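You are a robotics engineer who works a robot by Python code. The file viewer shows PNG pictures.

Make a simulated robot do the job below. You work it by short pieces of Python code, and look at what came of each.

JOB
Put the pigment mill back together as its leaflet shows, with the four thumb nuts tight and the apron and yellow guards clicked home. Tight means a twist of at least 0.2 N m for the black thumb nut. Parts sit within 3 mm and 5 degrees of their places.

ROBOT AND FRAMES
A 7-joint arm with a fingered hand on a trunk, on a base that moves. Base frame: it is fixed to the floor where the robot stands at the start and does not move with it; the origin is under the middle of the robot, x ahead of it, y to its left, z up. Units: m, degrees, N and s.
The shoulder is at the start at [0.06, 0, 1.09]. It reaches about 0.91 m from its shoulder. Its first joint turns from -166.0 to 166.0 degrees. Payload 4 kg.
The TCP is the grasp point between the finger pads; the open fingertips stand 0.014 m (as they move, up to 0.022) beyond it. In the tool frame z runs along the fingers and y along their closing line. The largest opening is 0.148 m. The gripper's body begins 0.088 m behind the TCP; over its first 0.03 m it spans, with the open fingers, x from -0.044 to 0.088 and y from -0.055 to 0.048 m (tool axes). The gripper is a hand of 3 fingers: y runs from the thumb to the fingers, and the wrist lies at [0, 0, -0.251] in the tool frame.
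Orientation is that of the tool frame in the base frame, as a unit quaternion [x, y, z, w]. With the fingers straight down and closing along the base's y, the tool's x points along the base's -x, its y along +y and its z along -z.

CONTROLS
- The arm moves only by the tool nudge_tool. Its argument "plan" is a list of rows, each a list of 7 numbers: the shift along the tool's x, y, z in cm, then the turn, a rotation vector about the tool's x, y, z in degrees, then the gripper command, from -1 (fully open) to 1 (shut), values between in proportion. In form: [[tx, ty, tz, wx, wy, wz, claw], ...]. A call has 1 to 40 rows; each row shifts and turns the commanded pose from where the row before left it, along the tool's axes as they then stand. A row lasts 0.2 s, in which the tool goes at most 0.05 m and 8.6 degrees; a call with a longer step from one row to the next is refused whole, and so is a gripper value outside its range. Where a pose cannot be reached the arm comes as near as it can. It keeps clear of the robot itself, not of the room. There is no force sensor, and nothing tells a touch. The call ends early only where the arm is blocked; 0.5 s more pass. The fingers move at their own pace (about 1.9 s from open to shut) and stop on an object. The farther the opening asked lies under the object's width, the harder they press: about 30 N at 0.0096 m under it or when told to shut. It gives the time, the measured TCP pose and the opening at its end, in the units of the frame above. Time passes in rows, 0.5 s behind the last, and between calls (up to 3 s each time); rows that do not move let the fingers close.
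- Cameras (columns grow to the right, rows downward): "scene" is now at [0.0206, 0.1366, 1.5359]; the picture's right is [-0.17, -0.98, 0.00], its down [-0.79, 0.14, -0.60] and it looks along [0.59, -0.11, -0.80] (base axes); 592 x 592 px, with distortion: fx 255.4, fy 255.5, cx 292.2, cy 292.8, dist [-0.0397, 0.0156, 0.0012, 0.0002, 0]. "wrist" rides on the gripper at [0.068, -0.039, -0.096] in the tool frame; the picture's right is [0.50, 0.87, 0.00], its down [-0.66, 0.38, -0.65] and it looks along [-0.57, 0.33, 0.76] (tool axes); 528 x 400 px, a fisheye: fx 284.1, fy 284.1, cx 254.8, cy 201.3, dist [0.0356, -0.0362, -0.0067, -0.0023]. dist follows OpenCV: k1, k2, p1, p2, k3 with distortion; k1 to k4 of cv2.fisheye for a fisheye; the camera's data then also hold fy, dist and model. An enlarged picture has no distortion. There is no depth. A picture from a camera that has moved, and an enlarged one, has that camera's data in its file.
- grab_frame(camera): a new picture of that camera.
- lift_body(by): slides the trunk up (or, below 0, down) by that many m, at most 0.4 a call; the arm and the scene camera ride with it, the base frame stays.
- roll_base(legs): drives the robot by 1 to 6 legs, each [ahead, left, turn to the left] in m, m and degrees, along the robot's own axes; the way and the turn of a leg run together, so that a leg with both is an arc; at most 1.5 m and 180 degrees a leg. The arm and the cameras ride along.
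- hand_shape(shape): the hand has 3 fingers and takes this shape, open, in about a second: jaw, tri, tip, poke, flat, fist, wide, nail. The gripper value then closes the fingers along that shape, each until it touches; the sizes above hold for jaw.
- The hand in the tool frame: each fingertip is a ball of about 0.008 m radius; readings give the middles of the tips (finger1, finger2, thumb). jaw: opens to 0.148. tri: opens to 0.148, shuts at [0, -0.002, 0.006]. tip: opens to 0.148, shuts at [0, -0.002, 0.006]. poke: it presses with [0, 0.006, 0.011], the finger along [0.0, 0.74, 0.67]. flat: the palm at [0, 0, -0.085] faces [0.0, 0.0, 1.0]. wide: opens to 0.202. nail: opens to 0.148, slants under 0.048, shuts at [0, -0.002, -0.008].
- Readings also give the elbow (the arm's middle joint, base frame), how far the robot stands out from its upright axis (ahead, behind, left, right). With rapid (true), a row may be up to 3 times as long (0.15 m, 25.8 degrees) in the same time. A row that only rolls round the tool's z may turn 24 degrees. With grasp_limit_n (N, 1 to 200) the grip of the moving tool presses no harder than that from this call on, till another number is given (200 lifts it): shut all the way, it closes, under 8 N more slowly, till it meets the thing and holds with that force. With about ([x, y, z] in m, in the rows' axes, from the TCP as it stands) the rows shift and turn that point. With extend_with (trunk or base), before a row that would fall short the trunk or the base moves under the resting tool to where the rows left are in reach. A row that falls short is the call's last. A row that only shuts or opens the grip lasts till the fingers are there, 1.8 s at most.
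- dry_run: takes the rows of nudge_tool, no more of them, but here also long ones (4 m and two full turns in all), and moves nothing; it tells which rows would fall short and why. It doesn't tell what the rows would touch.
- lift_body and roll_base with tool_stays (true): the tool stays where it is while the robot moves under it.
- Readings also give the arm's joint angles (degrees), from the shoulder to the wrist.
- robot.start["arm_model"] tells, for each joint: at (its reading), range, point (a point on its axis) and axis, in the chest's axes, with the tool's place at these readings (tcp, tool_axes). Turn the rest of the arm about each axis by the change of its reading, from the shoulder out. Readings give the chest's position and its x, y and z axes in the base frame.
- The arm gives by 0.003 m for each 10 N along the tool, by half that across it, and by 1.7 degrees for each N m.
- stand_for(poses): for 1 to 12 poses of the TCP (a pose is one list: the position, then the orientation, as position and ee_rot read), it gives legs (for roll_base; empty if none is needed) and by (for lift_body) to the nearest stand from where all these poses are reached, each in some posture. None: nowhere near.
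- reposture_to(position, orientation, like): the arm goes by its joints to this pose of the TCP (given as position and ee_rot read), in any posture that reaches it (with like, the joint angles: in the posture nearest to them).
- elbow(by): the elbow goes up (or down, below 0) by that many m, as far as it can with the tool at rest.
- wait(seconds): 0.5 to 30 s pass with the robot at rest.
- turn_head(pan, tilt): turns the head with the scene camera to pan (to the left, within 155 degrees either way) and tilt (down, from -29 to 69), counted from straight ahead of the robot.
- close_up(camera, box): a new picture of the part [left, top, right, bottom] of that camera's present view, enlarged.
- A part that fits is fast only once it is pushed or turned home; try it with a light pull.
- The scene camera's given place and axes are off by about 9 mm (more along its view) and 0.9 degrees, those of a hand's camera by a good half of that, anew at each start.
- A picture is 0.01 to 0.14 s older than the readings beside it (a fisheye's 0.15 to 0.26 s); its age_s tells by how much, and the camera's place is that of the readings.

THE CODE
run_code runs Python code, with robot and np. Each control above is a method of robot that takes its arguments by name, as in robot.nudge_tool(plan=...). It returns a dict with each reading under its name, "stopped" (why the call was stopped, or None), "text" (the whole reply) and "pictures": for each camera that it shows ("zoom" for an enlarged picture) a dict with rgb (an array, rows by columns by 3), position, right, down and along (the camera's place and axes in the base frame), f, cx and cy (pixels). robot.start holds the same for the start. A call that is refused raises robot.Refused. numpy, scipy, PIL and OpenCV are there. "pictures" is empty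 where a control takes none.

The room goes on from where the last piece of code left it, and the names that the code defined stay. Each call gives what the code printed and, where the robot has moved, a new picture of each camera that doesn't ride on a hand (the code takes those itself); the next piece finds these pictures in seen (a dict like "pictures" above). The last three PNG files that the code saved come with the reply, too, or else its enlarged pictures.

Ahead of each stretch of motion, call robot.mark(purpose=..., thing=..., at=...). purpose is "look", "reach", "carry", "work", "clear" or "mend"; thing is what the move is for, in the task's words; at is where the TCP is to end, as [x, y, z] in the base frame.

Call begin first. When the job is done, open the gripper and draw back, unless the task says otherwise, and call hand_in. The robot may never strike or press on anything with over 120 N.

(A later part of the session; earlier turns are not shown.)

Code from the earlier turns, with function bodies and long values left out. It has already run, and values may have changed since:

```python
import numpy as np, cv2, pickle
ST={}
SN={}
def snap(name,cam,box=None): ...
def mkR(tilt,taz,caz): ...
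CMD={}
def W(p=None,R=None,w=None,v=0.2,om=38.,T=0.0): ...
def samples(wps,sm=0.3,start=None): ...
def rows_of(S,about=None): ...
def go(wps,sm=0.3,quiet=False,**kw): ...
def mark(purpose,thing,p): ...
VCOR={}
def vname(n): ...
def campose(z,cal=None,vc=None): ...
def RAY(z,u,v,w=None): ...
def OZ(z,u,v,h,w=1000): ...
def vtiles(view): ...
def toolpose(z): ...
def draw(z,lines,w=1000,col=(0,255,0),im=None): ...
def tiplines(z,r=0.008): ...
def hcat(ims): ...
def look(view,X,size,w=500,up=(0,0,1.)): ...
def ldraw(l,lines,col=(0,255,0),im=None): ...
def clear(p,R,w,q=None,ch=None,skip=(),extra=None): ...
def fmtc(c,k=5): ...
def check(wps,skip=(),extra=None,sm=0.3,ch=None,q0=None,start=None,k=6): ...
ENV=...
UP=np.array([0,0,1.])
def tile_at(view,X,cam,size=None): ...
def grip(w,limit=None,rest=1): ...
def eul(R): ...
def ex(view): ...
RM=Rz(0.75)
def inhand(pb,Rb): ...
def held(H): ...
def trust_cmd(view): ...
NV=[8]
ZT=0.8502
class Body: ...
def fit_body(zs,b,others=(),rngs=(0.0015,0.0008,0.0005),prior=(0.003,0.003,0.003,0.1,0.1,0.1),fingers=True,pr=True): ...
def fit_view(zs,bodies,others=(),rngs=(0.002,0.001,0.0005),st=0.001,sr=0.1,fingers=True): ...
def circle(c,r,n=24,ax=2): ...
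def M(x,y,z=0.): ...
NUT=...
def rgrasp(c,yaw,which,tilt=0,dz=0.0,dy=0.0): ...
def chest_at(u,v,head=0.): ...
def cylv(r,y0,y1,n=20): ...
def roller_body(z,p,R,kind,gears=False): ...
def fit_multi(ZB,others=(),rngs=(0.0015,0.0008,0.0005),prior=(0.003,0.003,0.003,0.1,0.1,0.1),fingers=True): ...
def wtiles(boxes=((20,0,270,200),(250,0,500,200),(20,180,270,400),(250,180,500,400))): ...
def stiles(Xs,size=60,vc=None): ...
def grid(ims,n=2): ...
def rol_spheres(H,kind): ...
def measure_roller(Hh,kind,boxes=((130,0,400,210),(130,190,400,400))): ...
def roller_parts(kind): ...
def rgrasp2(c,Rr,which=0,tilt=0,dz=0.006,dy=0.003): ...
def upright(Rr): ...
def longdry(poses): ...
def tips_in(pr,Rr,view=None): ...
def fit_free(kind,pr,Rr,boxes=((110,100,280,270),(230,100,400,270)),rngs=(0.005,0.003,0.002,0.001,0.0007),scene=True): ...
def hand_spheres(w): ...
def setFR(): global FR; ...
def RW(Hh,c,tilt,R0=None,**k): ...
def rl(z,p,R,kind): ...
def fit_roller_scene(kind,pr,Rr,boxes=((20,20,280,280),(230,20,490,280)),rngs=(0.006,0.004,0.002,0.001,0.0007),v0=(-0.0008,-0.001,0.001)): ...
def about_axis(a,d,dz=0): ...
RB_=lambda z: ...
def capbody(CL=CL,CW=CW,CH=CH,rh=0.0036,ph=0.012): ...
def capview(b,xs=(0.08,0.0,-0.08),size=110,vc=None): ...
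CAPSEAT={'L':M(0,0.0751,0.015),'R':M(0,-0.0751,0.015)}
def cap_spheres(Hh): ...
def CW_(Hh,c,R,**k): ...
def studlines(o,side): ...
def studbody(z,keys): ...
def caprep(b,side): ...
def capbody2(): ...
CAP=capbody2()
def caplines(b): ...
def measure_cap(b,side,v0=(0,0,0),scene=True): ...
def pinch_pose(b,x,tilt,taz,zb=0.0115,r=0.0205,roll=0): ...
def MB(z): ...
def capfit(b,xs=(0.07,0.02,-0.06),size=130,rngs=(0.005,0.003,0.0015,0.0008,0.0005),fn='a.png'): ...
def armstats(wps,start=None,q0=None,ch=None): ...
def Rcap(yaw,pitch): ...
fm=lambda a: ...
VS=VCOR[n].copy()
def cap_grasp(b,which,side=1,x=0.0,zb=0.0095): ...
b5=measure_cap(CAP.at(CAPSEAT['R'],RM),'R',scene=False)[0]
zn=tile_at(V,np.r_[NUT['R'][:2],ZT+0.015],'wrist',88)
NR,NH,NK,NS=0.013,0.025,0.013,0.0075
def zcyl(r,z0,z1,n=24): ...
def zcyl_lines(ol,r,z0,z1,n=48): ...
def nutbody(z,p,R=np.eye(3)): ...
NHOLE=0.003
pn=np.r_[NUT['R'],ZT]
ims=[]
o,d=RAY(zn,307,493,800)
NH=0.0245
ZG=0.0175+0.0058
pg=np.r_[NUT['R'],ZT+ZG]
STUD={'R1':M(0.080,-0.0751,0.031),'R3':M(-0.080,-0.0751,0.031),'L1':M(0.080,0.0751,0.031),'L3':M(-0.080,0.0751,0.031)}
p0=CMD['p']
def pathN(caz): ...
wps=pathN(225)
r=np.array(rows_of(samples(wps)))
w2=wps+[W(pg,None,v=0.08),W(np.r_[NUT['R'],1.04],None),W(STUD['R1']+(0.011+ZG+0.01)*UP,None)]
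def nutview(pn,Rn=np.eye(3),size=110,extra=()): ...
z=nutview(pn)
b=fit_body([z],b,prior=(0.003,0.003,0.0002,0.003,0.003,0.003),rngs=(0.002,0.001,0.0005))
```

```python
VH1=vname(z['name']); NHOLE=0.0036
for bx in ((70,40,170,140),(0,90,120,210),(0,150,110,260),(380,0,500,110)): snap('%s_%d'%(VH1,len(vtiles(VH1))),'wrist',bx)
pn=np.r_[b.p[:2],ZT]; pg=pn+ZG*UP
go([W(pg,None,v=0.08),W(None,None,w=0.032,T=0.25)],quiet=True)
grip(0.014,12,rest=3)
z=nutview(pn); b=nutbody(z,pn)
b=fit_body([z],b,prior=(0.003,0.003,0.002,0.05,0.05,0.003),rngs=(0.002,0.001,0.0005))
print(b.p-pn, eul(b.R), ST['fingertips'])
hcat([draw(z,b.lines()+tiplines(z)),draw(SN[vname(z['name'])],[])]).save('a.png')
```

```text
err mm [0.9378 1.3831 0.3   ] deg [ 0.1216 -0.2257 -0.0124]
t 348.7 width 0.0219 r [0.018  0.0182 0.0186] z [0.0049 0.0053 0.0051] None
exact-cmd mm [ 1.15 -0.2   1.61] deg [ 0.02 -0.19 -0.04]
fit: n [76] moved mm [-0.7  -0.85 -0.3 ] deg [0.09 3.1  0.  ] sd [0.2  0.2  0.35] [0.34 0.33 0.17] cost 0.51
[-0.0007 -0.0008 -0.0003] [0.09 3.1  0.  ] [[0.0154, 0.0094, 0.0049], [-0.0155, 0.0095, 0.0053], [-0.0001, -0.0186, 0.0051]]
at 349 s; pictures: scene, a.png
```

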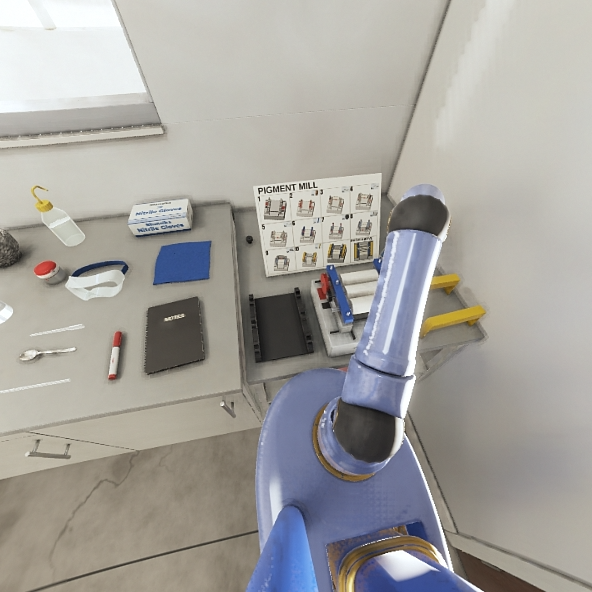

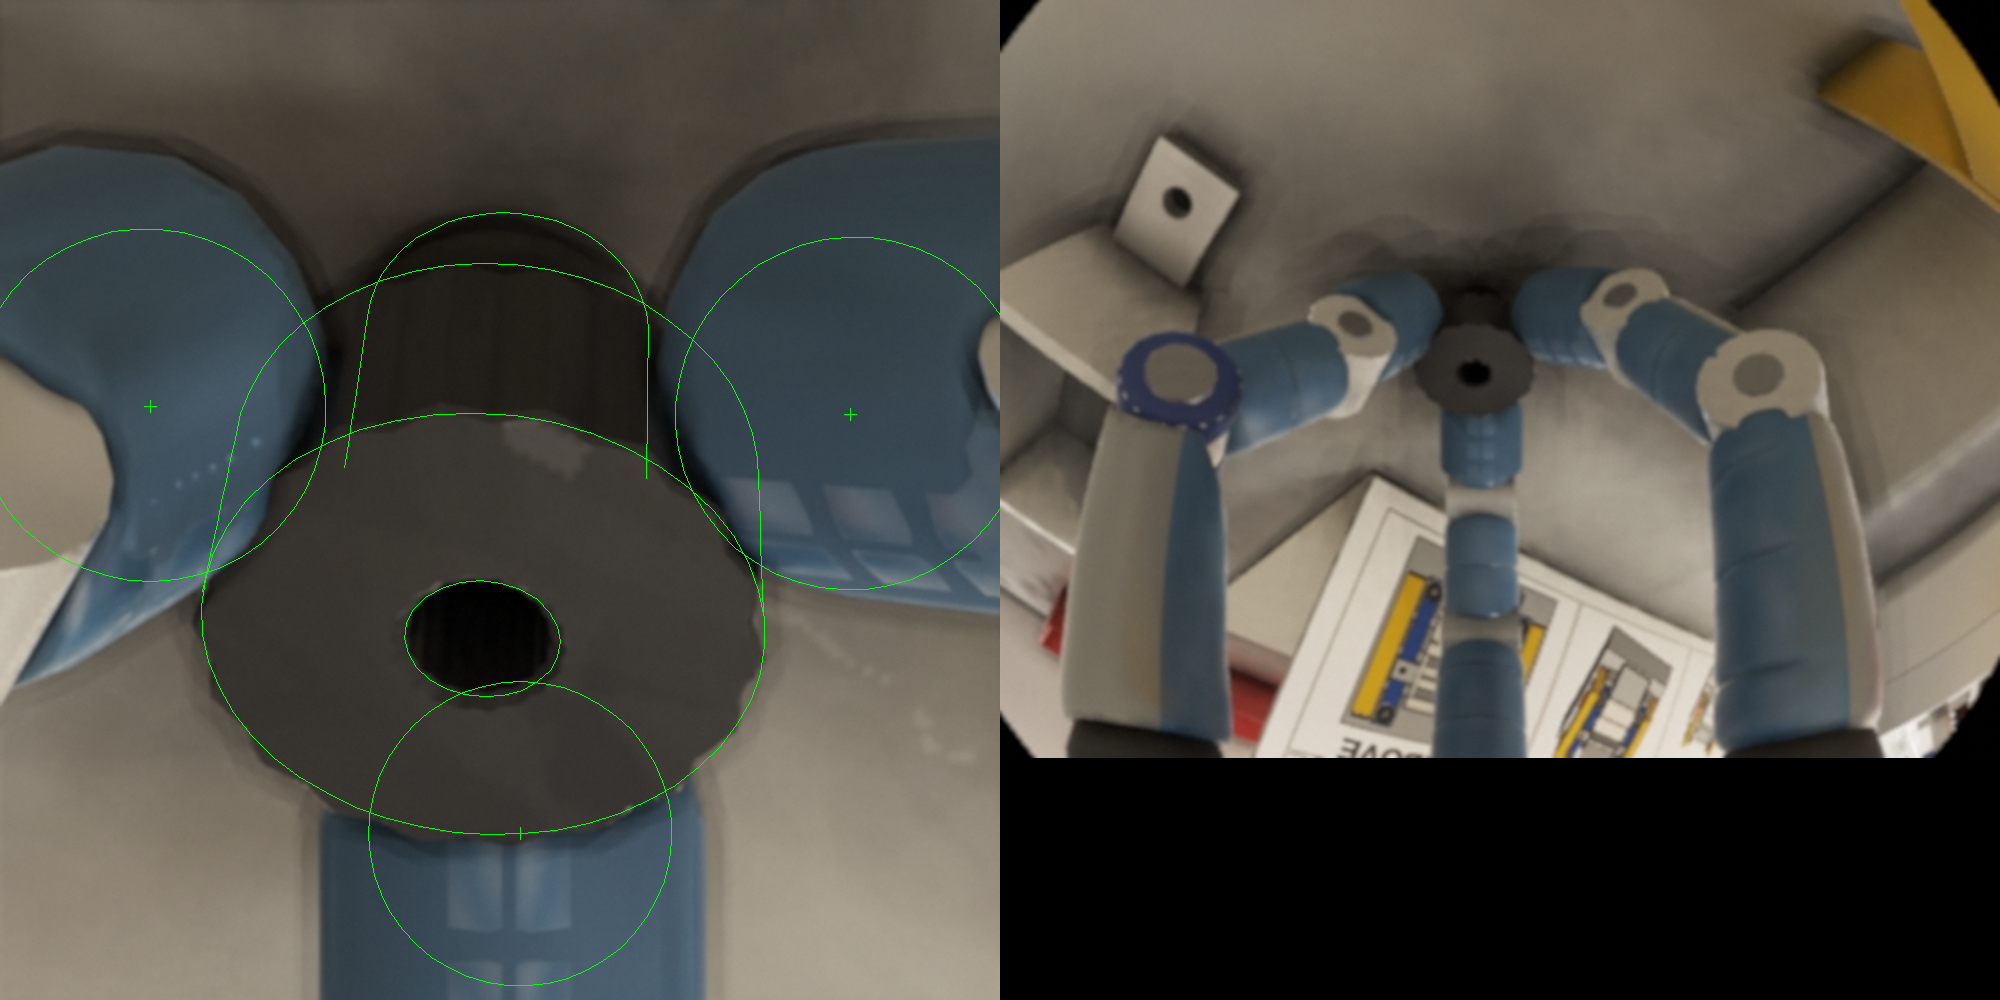

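```python
ENV.pop('nutR',None); setFR()
Hn=inhand(np.r_[CMD['p'][:2],ZT],np.eye(3))
def nut_spheres(H): return np.array([np.r_[H[0]+H[1]@np.array([0,0,zz]),r] for zz,r in ((0.007,0.008),(0.019,0.013))])
pt=STUD['R1']+(0.011+ZG+0.008)*UP
wps=[W(CMD['p']+0.03*UP,None,v=0.08),W(np.array([0.812,-0.345,1.02]),mkR(0,0,240),v=0.2),W(np.array([0.785,-0.295,1.05]),mkR(0,0,248),v=0.15),W(pt+0.012*UP,mkR(0,0,252),v=0.12),W(pt,None,v=0.05),W(T=0.5)]
check(wps,skip=('table',),extra=nut_spheres(Hn))
mark('carry','black thumb nut',STUD['R1']+(0.011+ZG)*UP)
go(wps)
pb,Rb=held(Hn)
z=nutview(pb,size=130); VN=vname(z['name'])
zs=[snap('%s_%d'%(VN,len(vtiles(VN))),'wrist',bx) for bx in ((130,0,400,200),(300,0,520,200),(300,180,520,400))]
hcat([draw(z,nutbody(z,pb).lines()+studlines(campose(z)[0],'R')),draw(SN[VN],[])]).save('a.png')
```

```text
14 rows; ik err 0.0 mm q end [  21.   24.   -7.   92.    3.   65. -161.] | studR1 7(held@12), capR 18(held@12), mill 25(f1@0), hopper 27(th@0), hoptab 33(th@0), rol_rear0 35(held@12)
err mm [ 0.9171  0.5391 -0.2066] deg [ 0.0904 -0.3315 -0.165 ]
t 351.6 stopped None p [ 0.7697 -0.2629  1.0299] z [ 0.0058  0.0016 -1.    ] y [-0.667   0.7451 -0.0027] w 0.022 jaw
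  q [23.3, 23.1, -4.6, 92.1, 2.3, 64.6, -160.2] elbow [ 0.4949 -0.1182  1.3863] tips [[0.0156, 0.0081, 0.0046], [-0.0152, 0.0082, 0.0054], [0.0003, -0.0175, 0.0061]]
exact-cmd mm [0.87 1.99 0.14] deg [ 0.14 -0.39 -0.17]
at 352 s; pictures: scene, a.png
```

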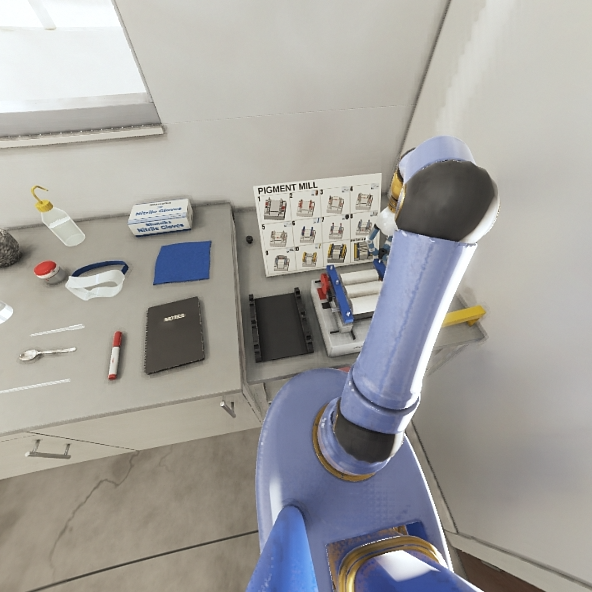

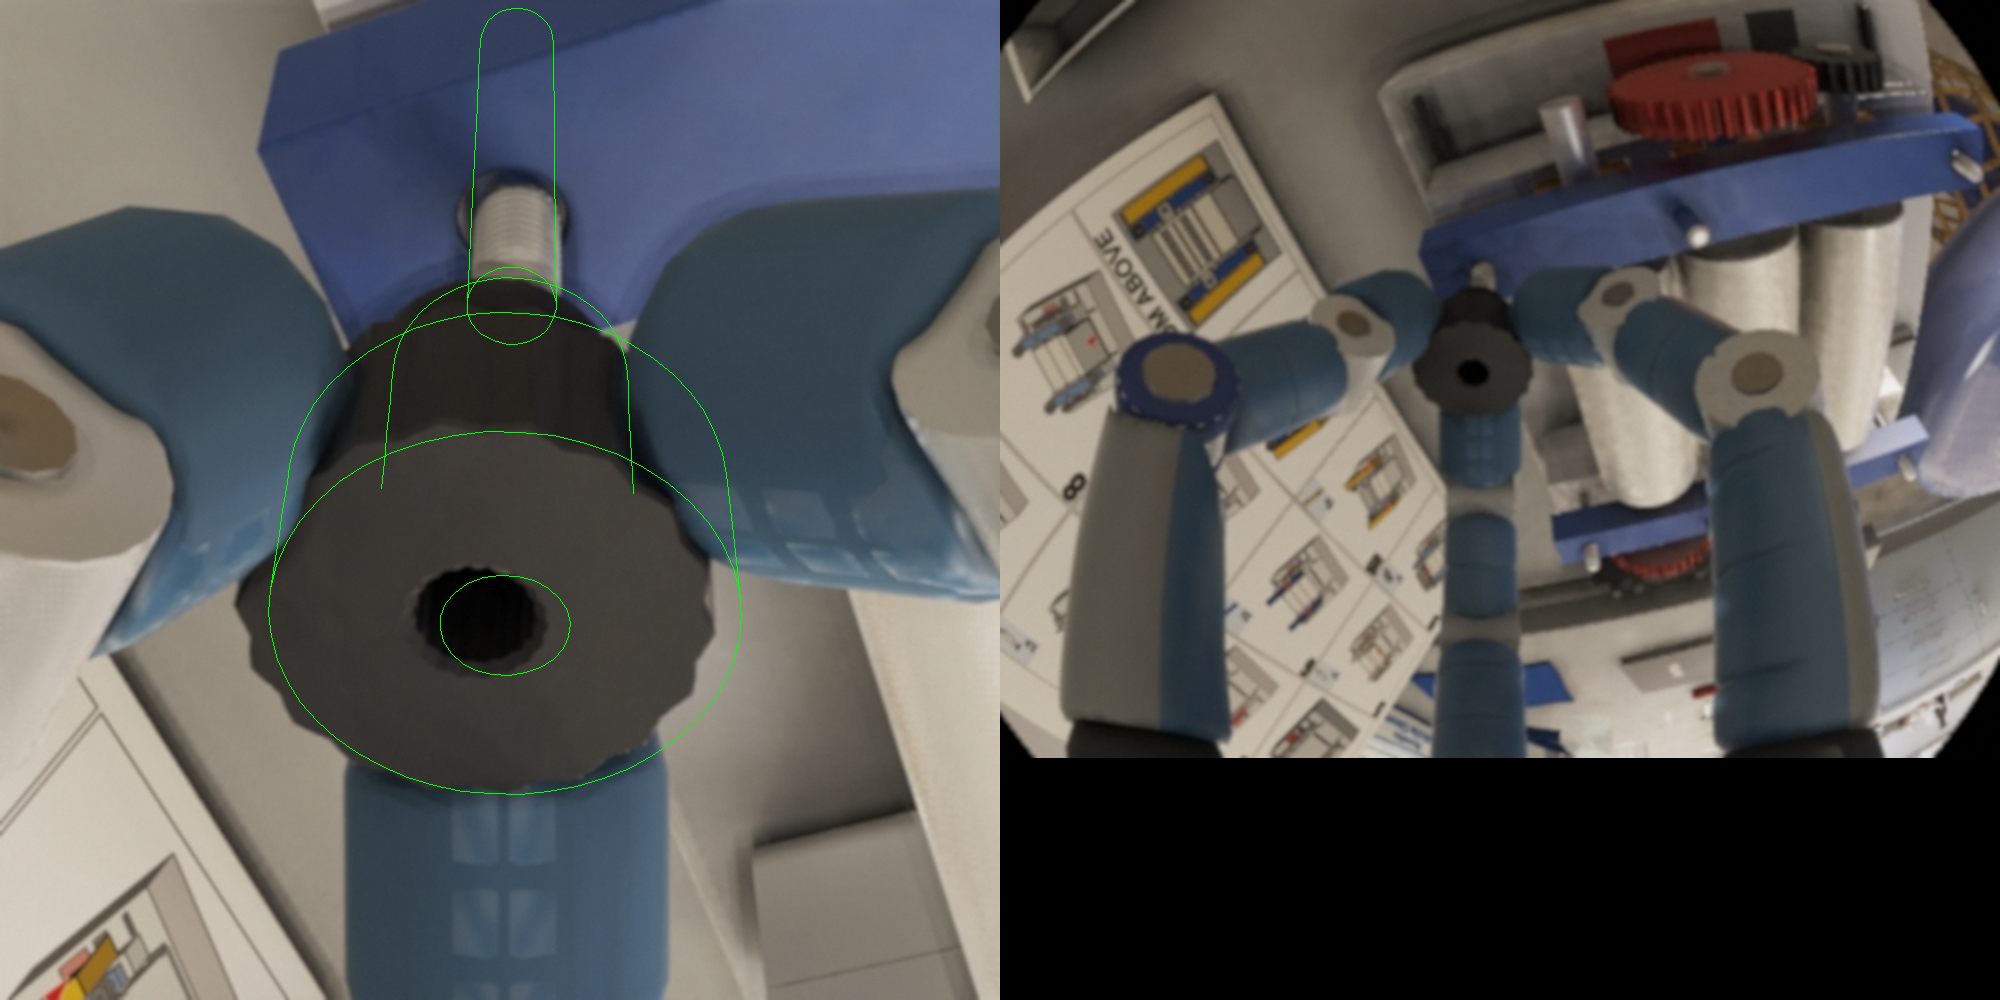

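```python
def bright(z,g=0.5):
    y=dict(z); y['rgb']=(255*(z['rgb']/255.)**g).astype(np.uint8); y.pop('sm',None); return y
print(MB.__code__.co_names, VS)
fit_view(zs+[z],MB(z),[nutbody(z,pb)])
pb,Rb=held(Hn); tp,tR=toolpose(z); print('tool',tp-CMD['p'])
zb=bright(z)
b=fit_body([zb],nutbody(z,pb+tp-CMD['p']),prior=(0.002,0.002,0.001,0.1,0.1,0.003),rngs=(0.002,0.001,0.0005),fingers=False)
print('nut-stud',1000*(b.p-STUD['R1']),eul(b.R))
zsn=stiles([pb+0.005*UP,M(-0.08,0.075,0.02),M(0.07,0.075,0.02)],40,VS)
hcat([draw(zb,b.lines()+studlines(campose(z)[0],'R')),draw(zsn[0],nutbody(zsn[0],b.p,b.R).lines()+studlines(campose(zsn[0])[0],'R'))]).save('a.png')
hcat([draw(zb,[]),draw(zsn[0],[])]).save('b.png')
```

```text
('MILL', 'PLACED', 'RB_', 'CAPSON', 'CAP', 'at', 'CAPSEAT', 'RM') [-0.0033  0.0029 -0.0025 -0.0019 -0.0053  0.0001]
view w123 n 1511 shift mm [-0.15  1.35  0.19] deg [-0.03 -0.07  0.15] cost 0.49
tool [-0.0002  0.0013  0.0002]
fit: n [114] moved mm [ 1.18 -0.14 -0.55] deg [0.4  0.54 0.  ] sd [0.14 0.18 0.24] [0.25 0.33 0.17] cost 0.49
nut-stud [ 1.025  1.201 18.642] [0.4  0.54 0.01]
at 352 s; pictures: a.png, b.png
```

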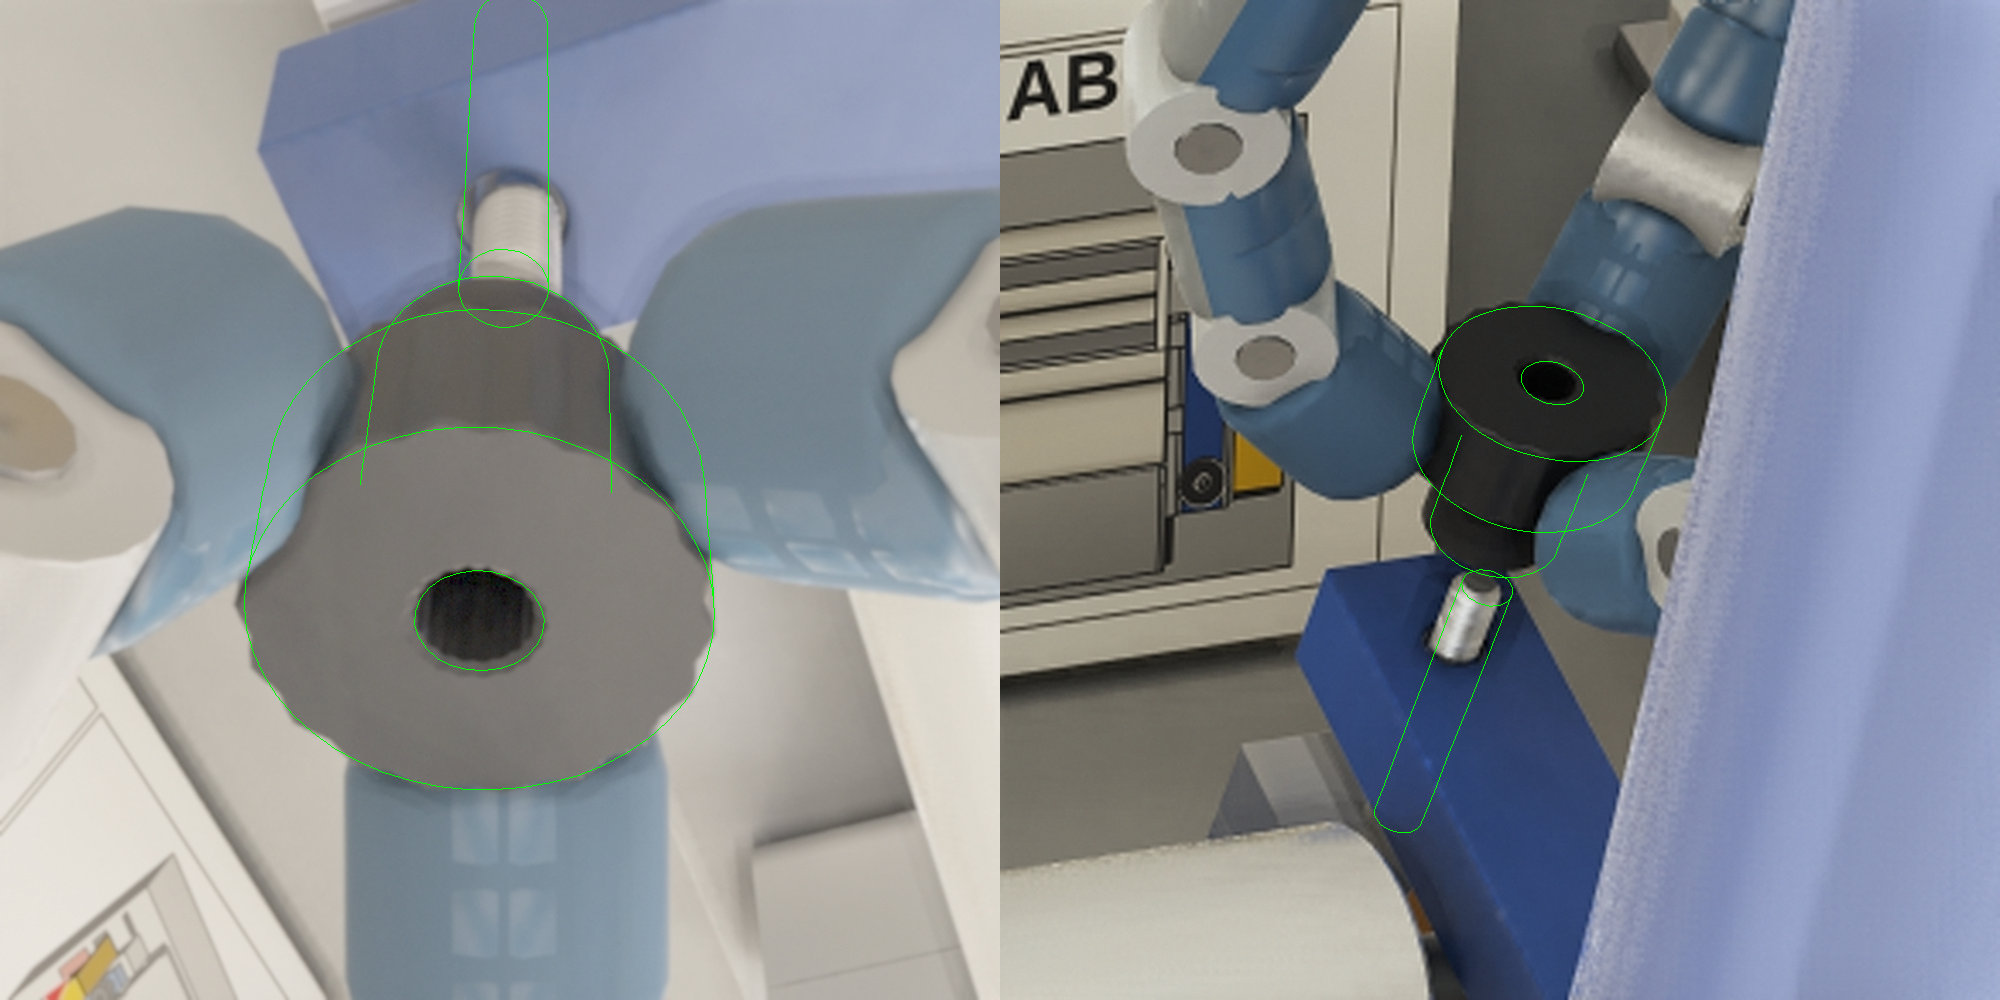

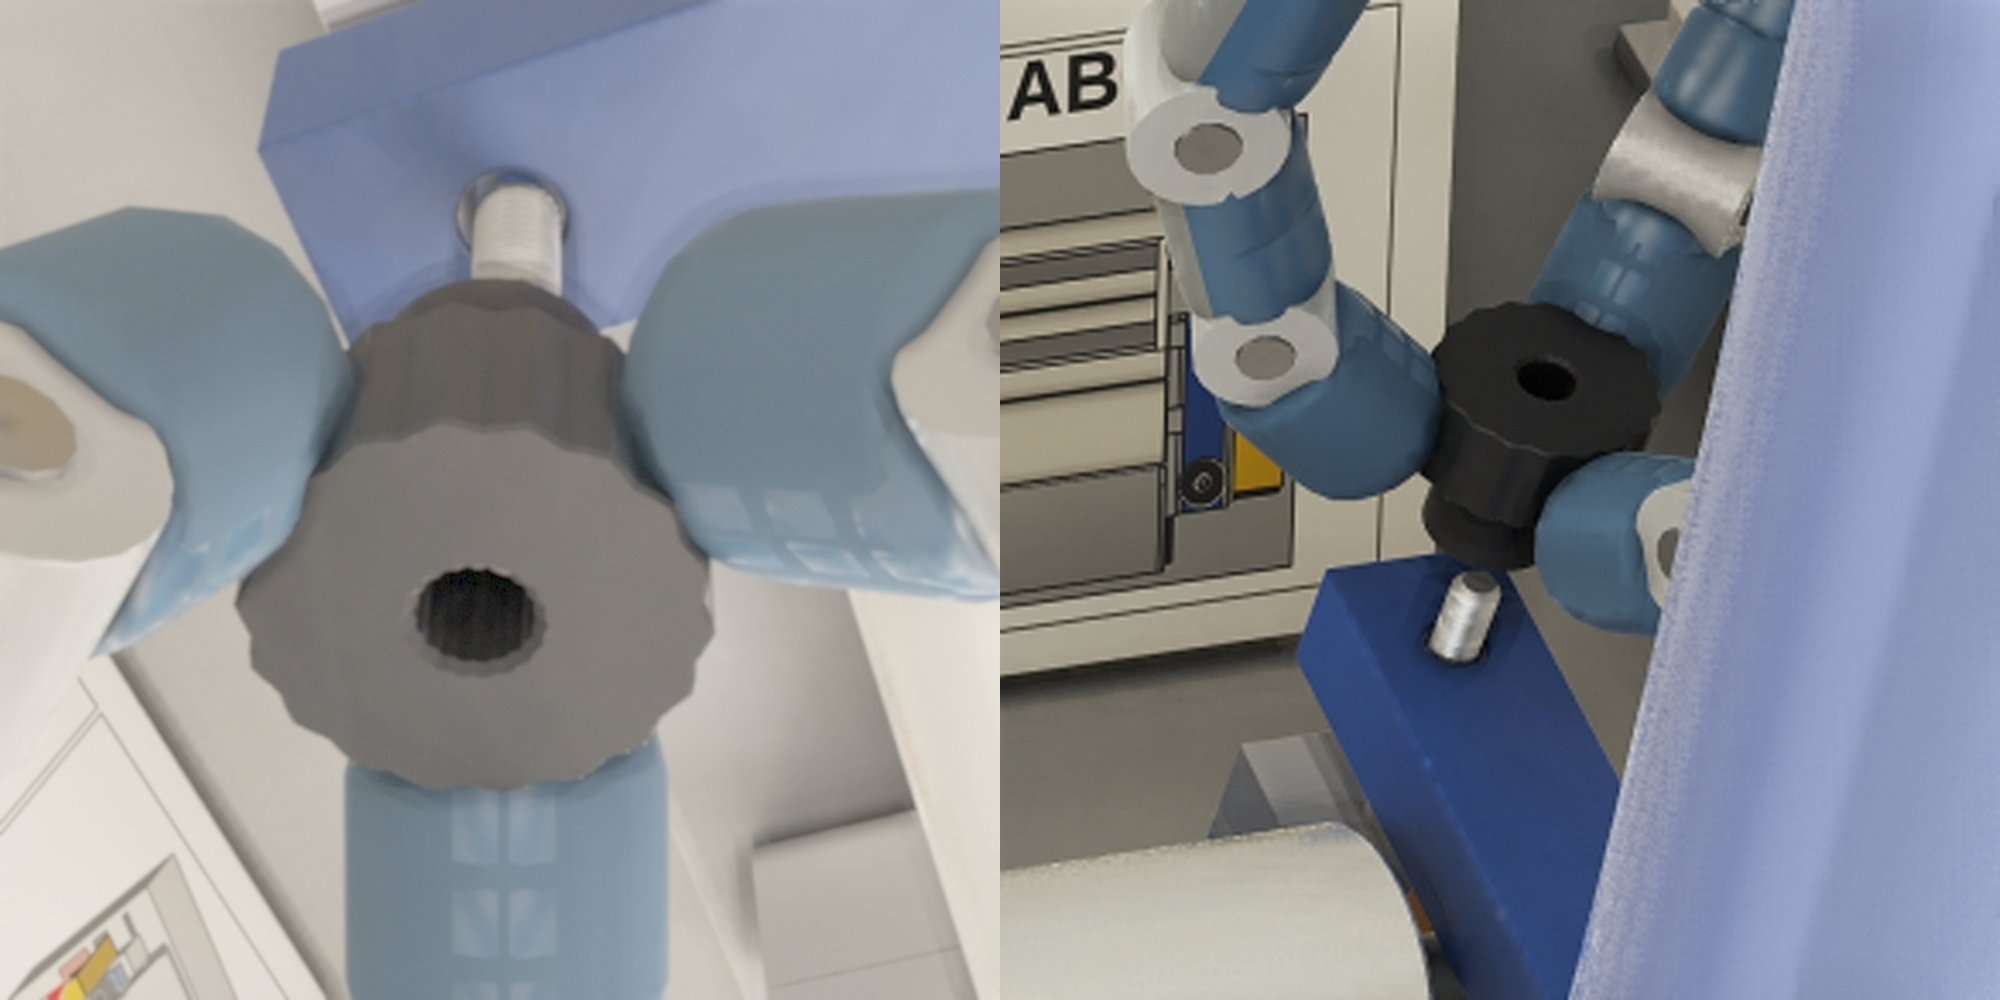

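```python
CAPPOSE={'R':(b5.p,b5.R),'L':(CAPSEAT['L']+0.0005*UP,RM)}
def studb(z,key):
    p=STUD[key]; ol=campose(z)[0]-p
    E=zcyl_lines(ol,0.003,0.001,0.0105)[:2]+[circle([0,0,0.0117],0.0021,20)]
    return Body(E,[zcyl(0.0029,0,0.0115)],p,np.eye(3),step=0.0003)
def reg_local(zz,key,others,rngs=(0.002,0.001,0.0005),st=0.002):
    fit_view(zz,[CAP.at(*CAPPOSE[key[0]]),studb(zz[0],key)],others,rngs=rngs,st=st,sr=0.03)
reg_local([z],'R1',[b]); reg_local([zsn[0]],'R1',[b])
zsb=bright(zsn[0])
p_,R_=fit_multi([(zb,nutbody(z,b.p,b.R)),(zsb,nutbody(zsn[0],b.p,b.R))],prior=(0.002,0.002,0.002,0.1,0.1,0.003),rngs=(0.0015,0.0008,0.0004),fingers=False)
print('nut-stud',1000*(p_-STUD['R1']),eul(R_),'tool',1000*(toolpose(z)[0]-CMD['p']))
hcat([draw(y,nutbody(y,p_,R_).lines()+studb(y,'R1').lines()+caplines(CAP.at(*CAPPOSE['R']))) for y in (zb,zsb)]).save('a.png')
```

```text
view w123 n 84 shift mm [ 0.93  0.26 -1.  ] deg [ 0.  0. -0.] cost 0.12
view s123 n 138 shift mm [-1.07 -0.59  1.09] deg [-0.    0.   -0.01] cost 0.31
fit: n [106, 115] moved mm [ 0.79 -0.5   0.21] deg [ 0.55 -0.14  0.  ] sd [0.09 0.08 0.05] [0.2  0.23 0.17] cost 0.56
nut-stud [ 1.8146  0.7046 18.8478] [0.95 0.4  0.01] tool [ 0.7766  1.6096 -0.8046]
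at 352 s; pictures: a.png
```

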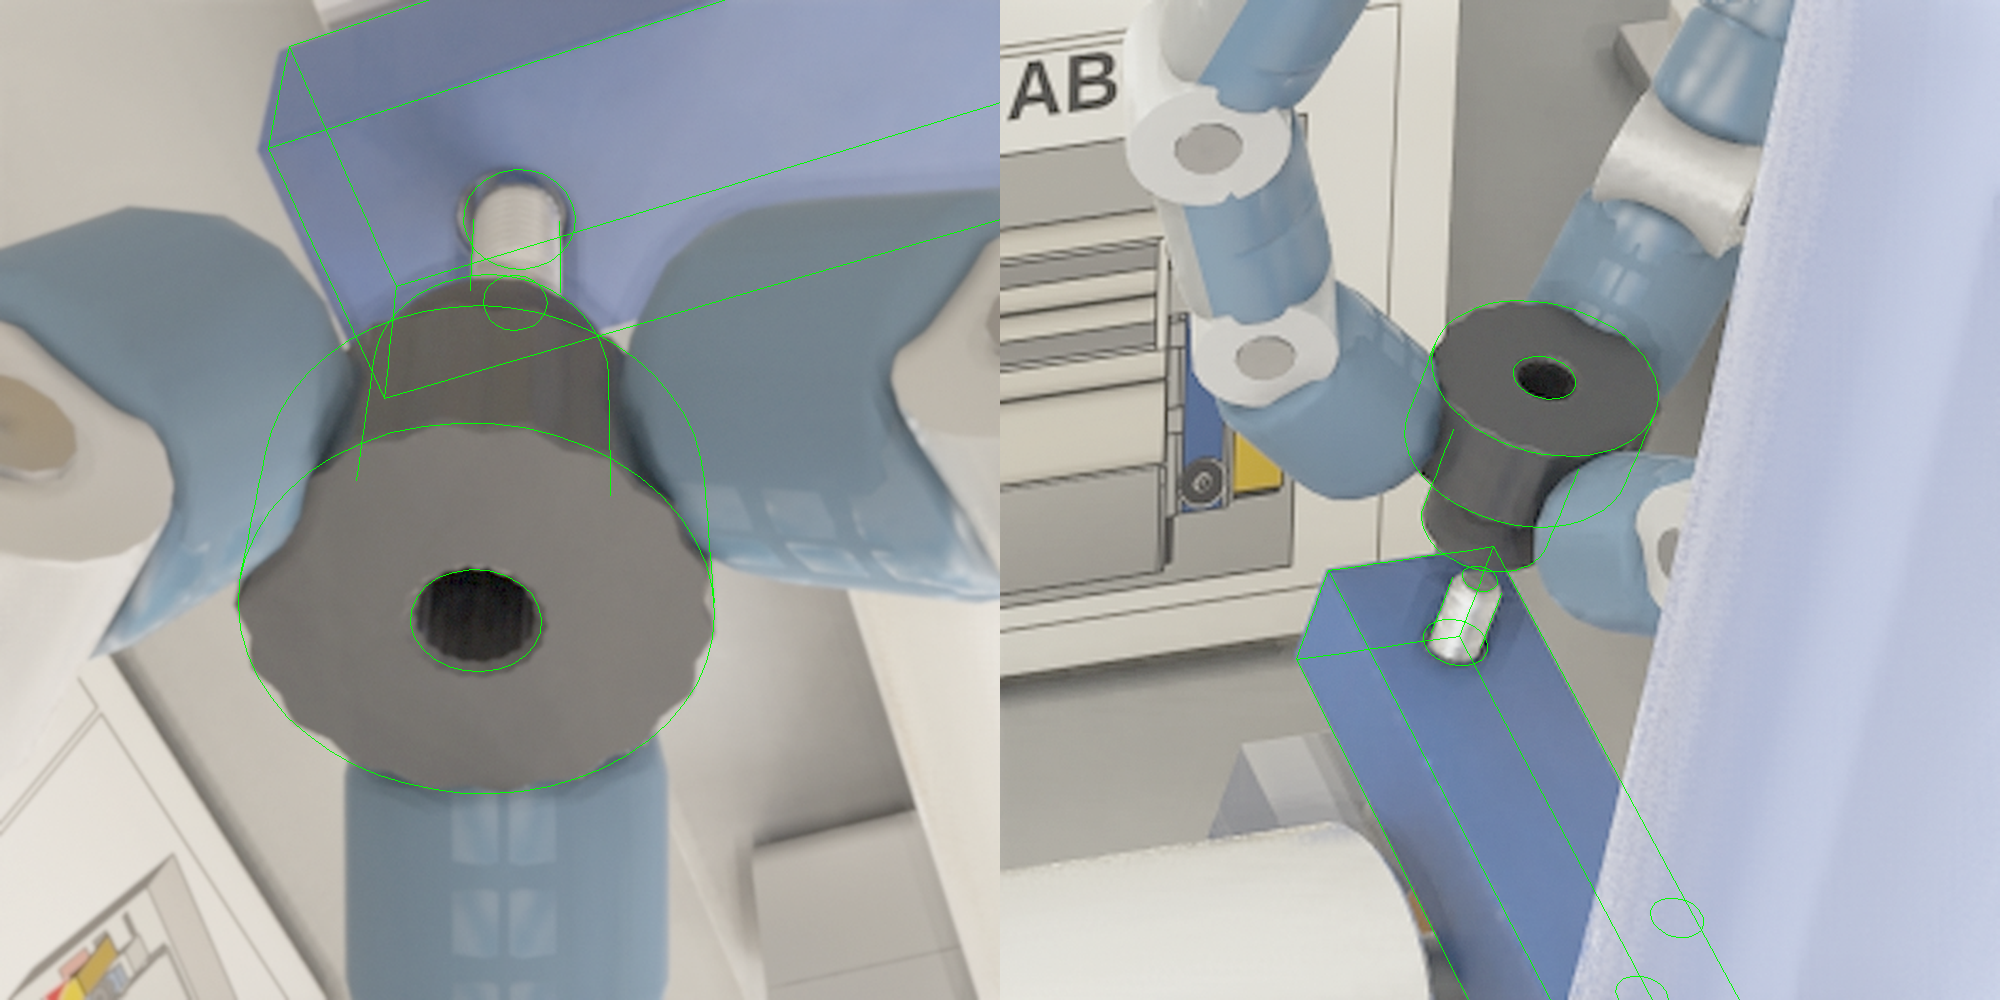

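```python
def measure_nut(key,pb,Rb=np.eye(3),scene=True,free=True,size=130,pr_t=0.1):
    z=nutview(pb,size=size); b=nutbody(z,pb,Rb); reg_local([z],key,[b],st=0.001); Z=[bright(z)]
    if scene:
        s=stiles([pb+0.005*UP],40,VSL)[0]; reg_local([s],key,[b],st=0.001); Z.append(bright(s))
    p_,R_=fit_multi([(y,nutbody(y,pb,Rb)) for y in Z],prior=(0.002,0.002,0.003,pr_t,pr_t,0.003),rngs=(0.003,0.0015,0.0008,0.0004),fingers=False)
    print('nut-stud',(1000*(p_-STUD[key])).round(2),eul(R_),'tool-stud',(1000*(toolpose(z)[0]-STUD[key])).round(2),'cmd-stud',(1000*(CMD['p']-STUD[key])).round(2),'tips',ST['fingertips'],'j7',ST['joint angles'][6])
    hcat([draw(y,nutbody(y,p_,R_).lines()+studb(y,key).lines(),w=800) for y in Z]).save('a.png'); return p_,R_,Z
VSL=VCOR['s123'].copy()
p1=CMD['p']+np.array([-0.0015,-0.0009,0]); pn1=np.r_[STUD['R1'][:2],p_[2]]
go([W(p1-0.004*UP,None,v=0.03),W(p1-0.0098*UP,None,v=0.012),W(T=0.5)],quiet=True)
p_,R_,Z=measure_nut('R1',pn1-0.009*UP)
```

```text
err mm [ 1.2378  0.6585 -0.4066] deg [ 0.0904 -0.3315 -0.165 ]
exact-cmd mm [0.7  0.92 1.3 ] deg [ 0.11 -0.38 -0.21]
view w124 n 27 shift mm [-0.52  1.16  0.36] deg [0. 0. 0.] cost 0.25
view s124 n 71 shift mm [-0.03  0.01 -0.15] deg [-0.  0. -0.] cost 0.33
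fit: n [108, 105] moved mm [-0.7  -0.39 -0.31] deg [0.53 0.9  0.  ] sd [0.1  0.08 0.05] [0.2  0.25 0.17] cost 0.54
nut-stud [-0.7  -0.39  9.54] [0.53 0.9  0.  ] tool-stud [-2.02  0.26 32.86] cmd-stud [-1.5 -0.9 32.5] tips [[0.0156, 0.0081, 0.0046], [-0.0152, 0.0076, 0.0052], [0.0003, -0.0175, 0.0061]] j7 -161.5
at 353 s; pictures: scene, a.png
```

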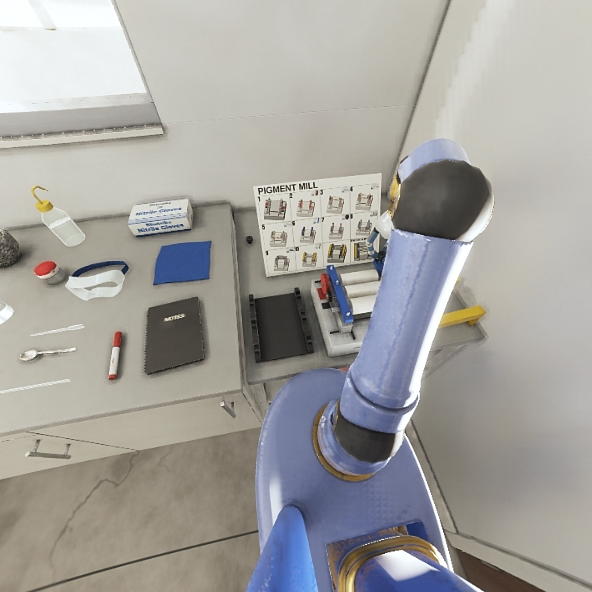

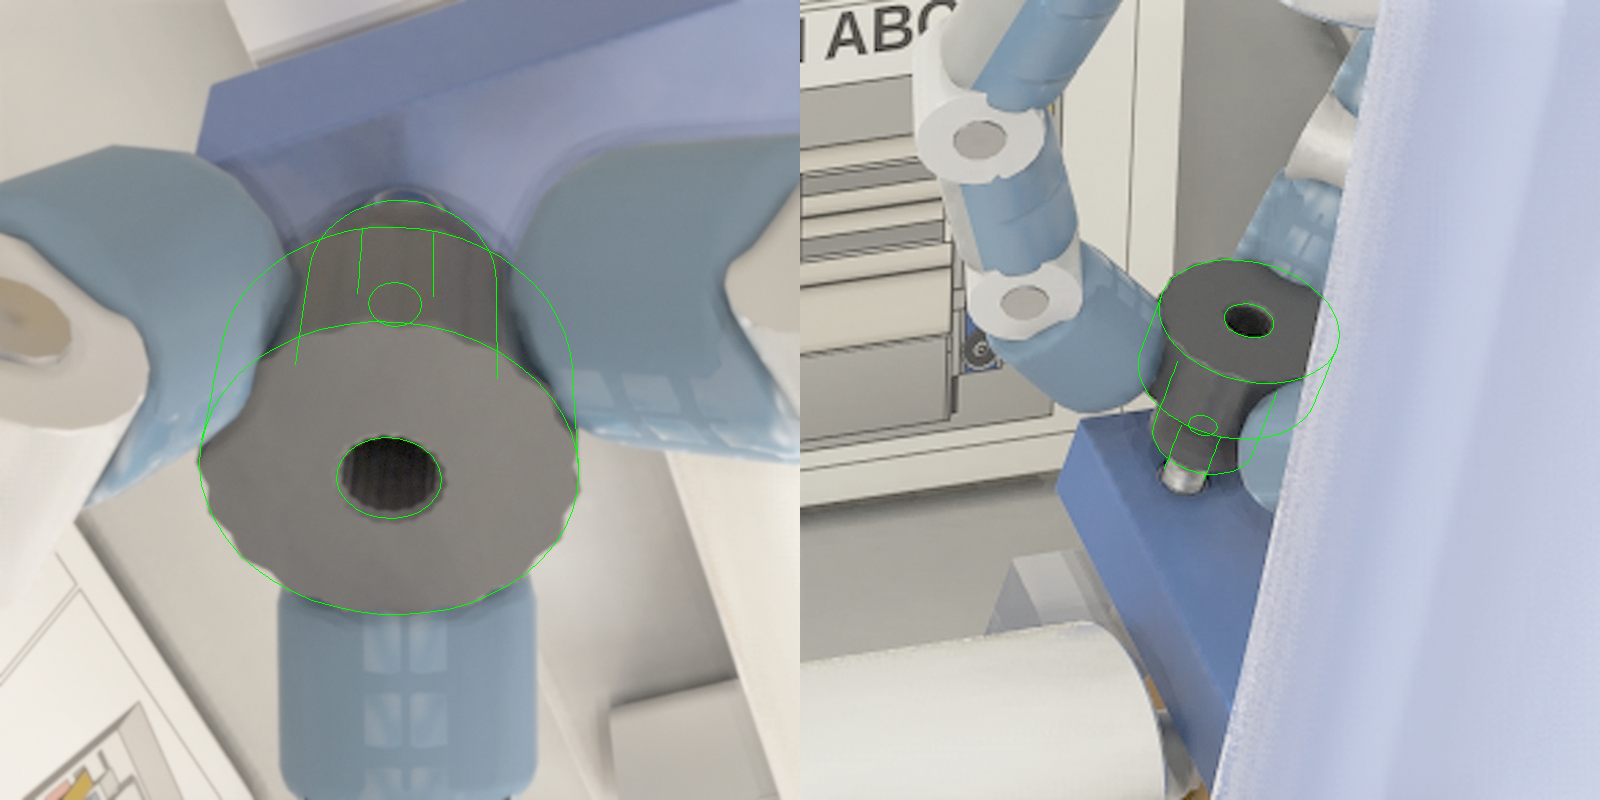

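```python
p1=CMD['p']+np.array([0.001,0.0002,-0.003])
go([W(p1,None,v=0.012),W(T=0.5)],quiet=True)
p_,R_,Z=measure_nut('R1',np.r_[STUD['R1'][:2],p_[2]-0.002])
```

```text
err mm [-0.5096 -0.2058  0.0934] deg [ 0.2009 -0.3014 -0.165 ]
exact-cmd mm [ 1.37 -0.14  1.35] deg [ 0.17 -0.32 -0.16]
view w125 n 25 shift mm [-0.47  1.26  0.39] deg [ 0.  0. -0.] cost 0.31
view s125 n 47 shift mm [-0.37 -0.14 -0.38] deg [-0.    0.01 -0.  ] cost 0.3
fit: n [105, 111] moved mm [-0.06 -0.36 -0.55] deg [0.76 1.34 0.  ] sd [0.09 0.08 0.05] [0.2  0.22 0.17] cost 0.57
nut-stud [-0.06 -0.36  6.98] [0.76 1.34 0.01] tool-stud [-0.97  0.56 29.89] cmd-stud [-0.5 -0.7 29.5] tips [[0.0156, 0.0081, 0.0046], [-0.0152, 0.0076, 0.0052], [0.0003, -0.0175, 0.0061]] j7 -161.4
at 355 s; pictures: scene, a.png
```

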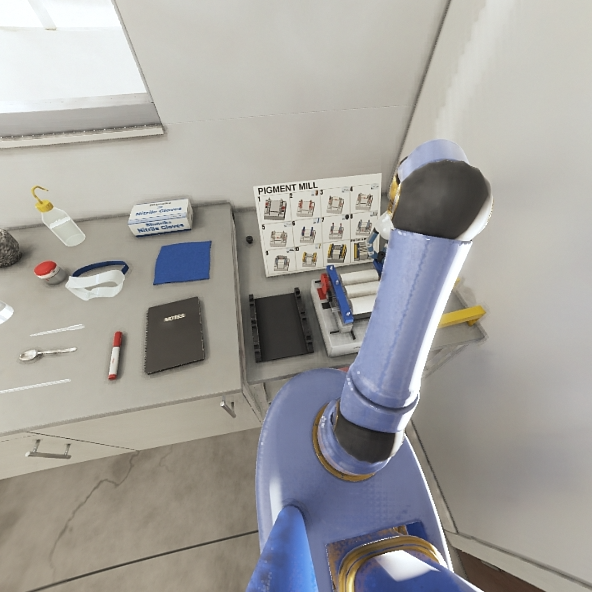

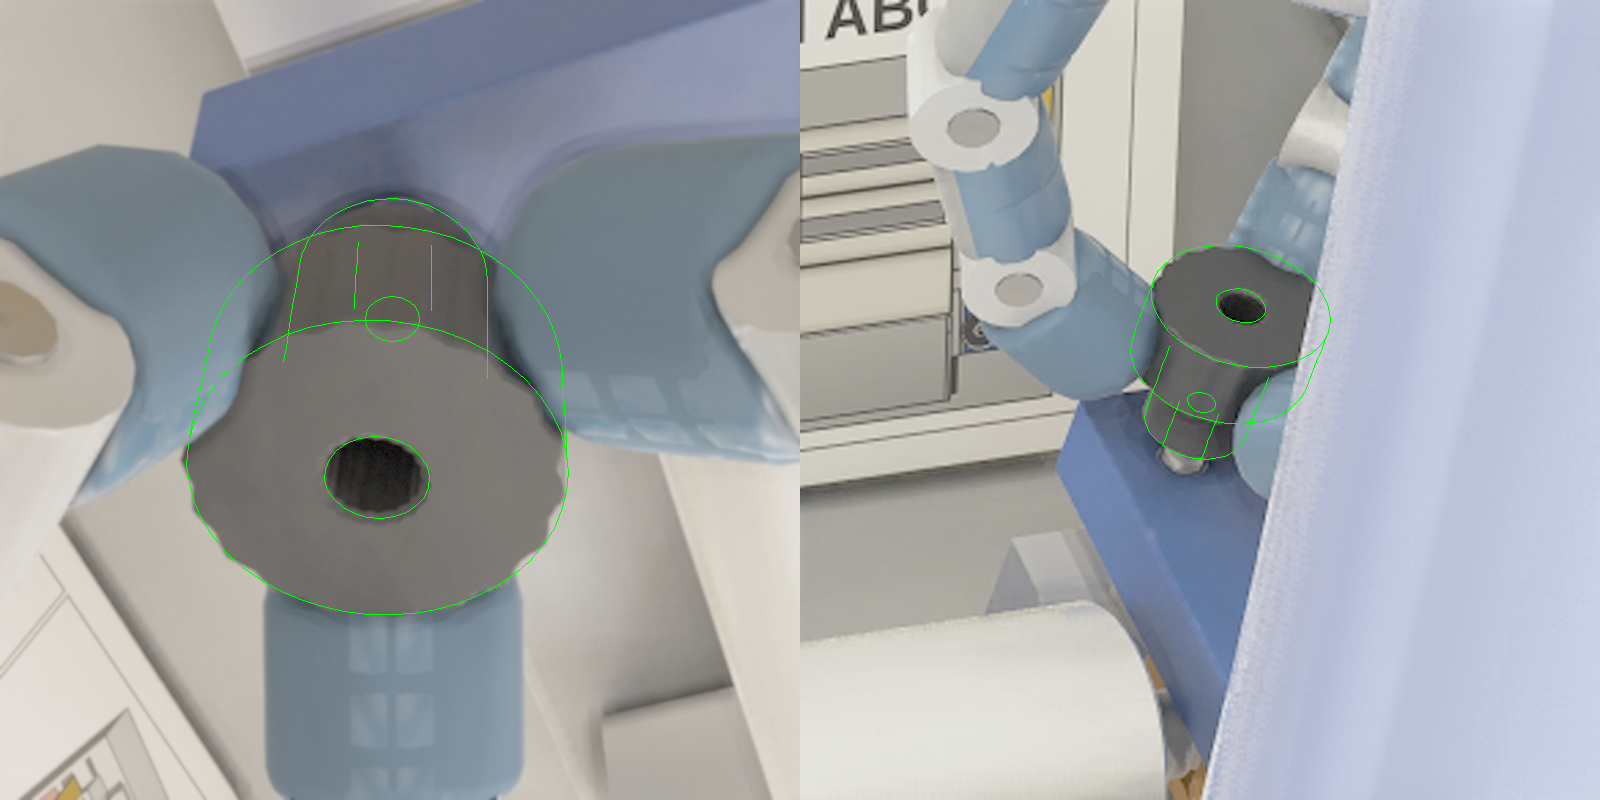

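```python
p1=CMD['p']+np.array([0.0002,0.0002,-0.0035])
go([W(p1,None,v=0.012),W(T=0.5)],quiet=True)
p_,R_,Z=measure_nut('R1',np.r_[STUD['R1'][:2],p_[2]-0.0025])
```

```text
err mm [-0.2146  1.0242  0.3934] deg [ 0.2009 -0.3014 -0.165 ]
exact-cmd mm [-0.79  0.31  1.5 ] deg [ 0.14 -0.28 -0.1 ]
view w126 n 17 shift mm [-1.1   1.52  0.37] deg [ 0.  0. -0.] cost 0.12
view s126 n 33 shift mm [0.27 0.12 0.08] deg [-0. -0.  0.] cost 0.26
fit: n [95, 114] moved mm [ 0.6   0.15 -0.8 ] deg [-0.13 -2.17 -0.  ] sd [0.1  0.09 0.06] [0.23 0.26 0.17] cost 0.6
nut-stud [0.6  0.15 3.69] [-0.13 -2.17  0.  ] tool-stud [-1.4   1.02 26.37] cmd-stud [-0.3 -0.5 26. ] tips [[0.0161, 0.008, 0.0065], [-0.015, 0.009, 0.0055], [0.0, -0.0161, 0.0053]] j7 -161.4
at 356 s; pictures: scene, a.png
```

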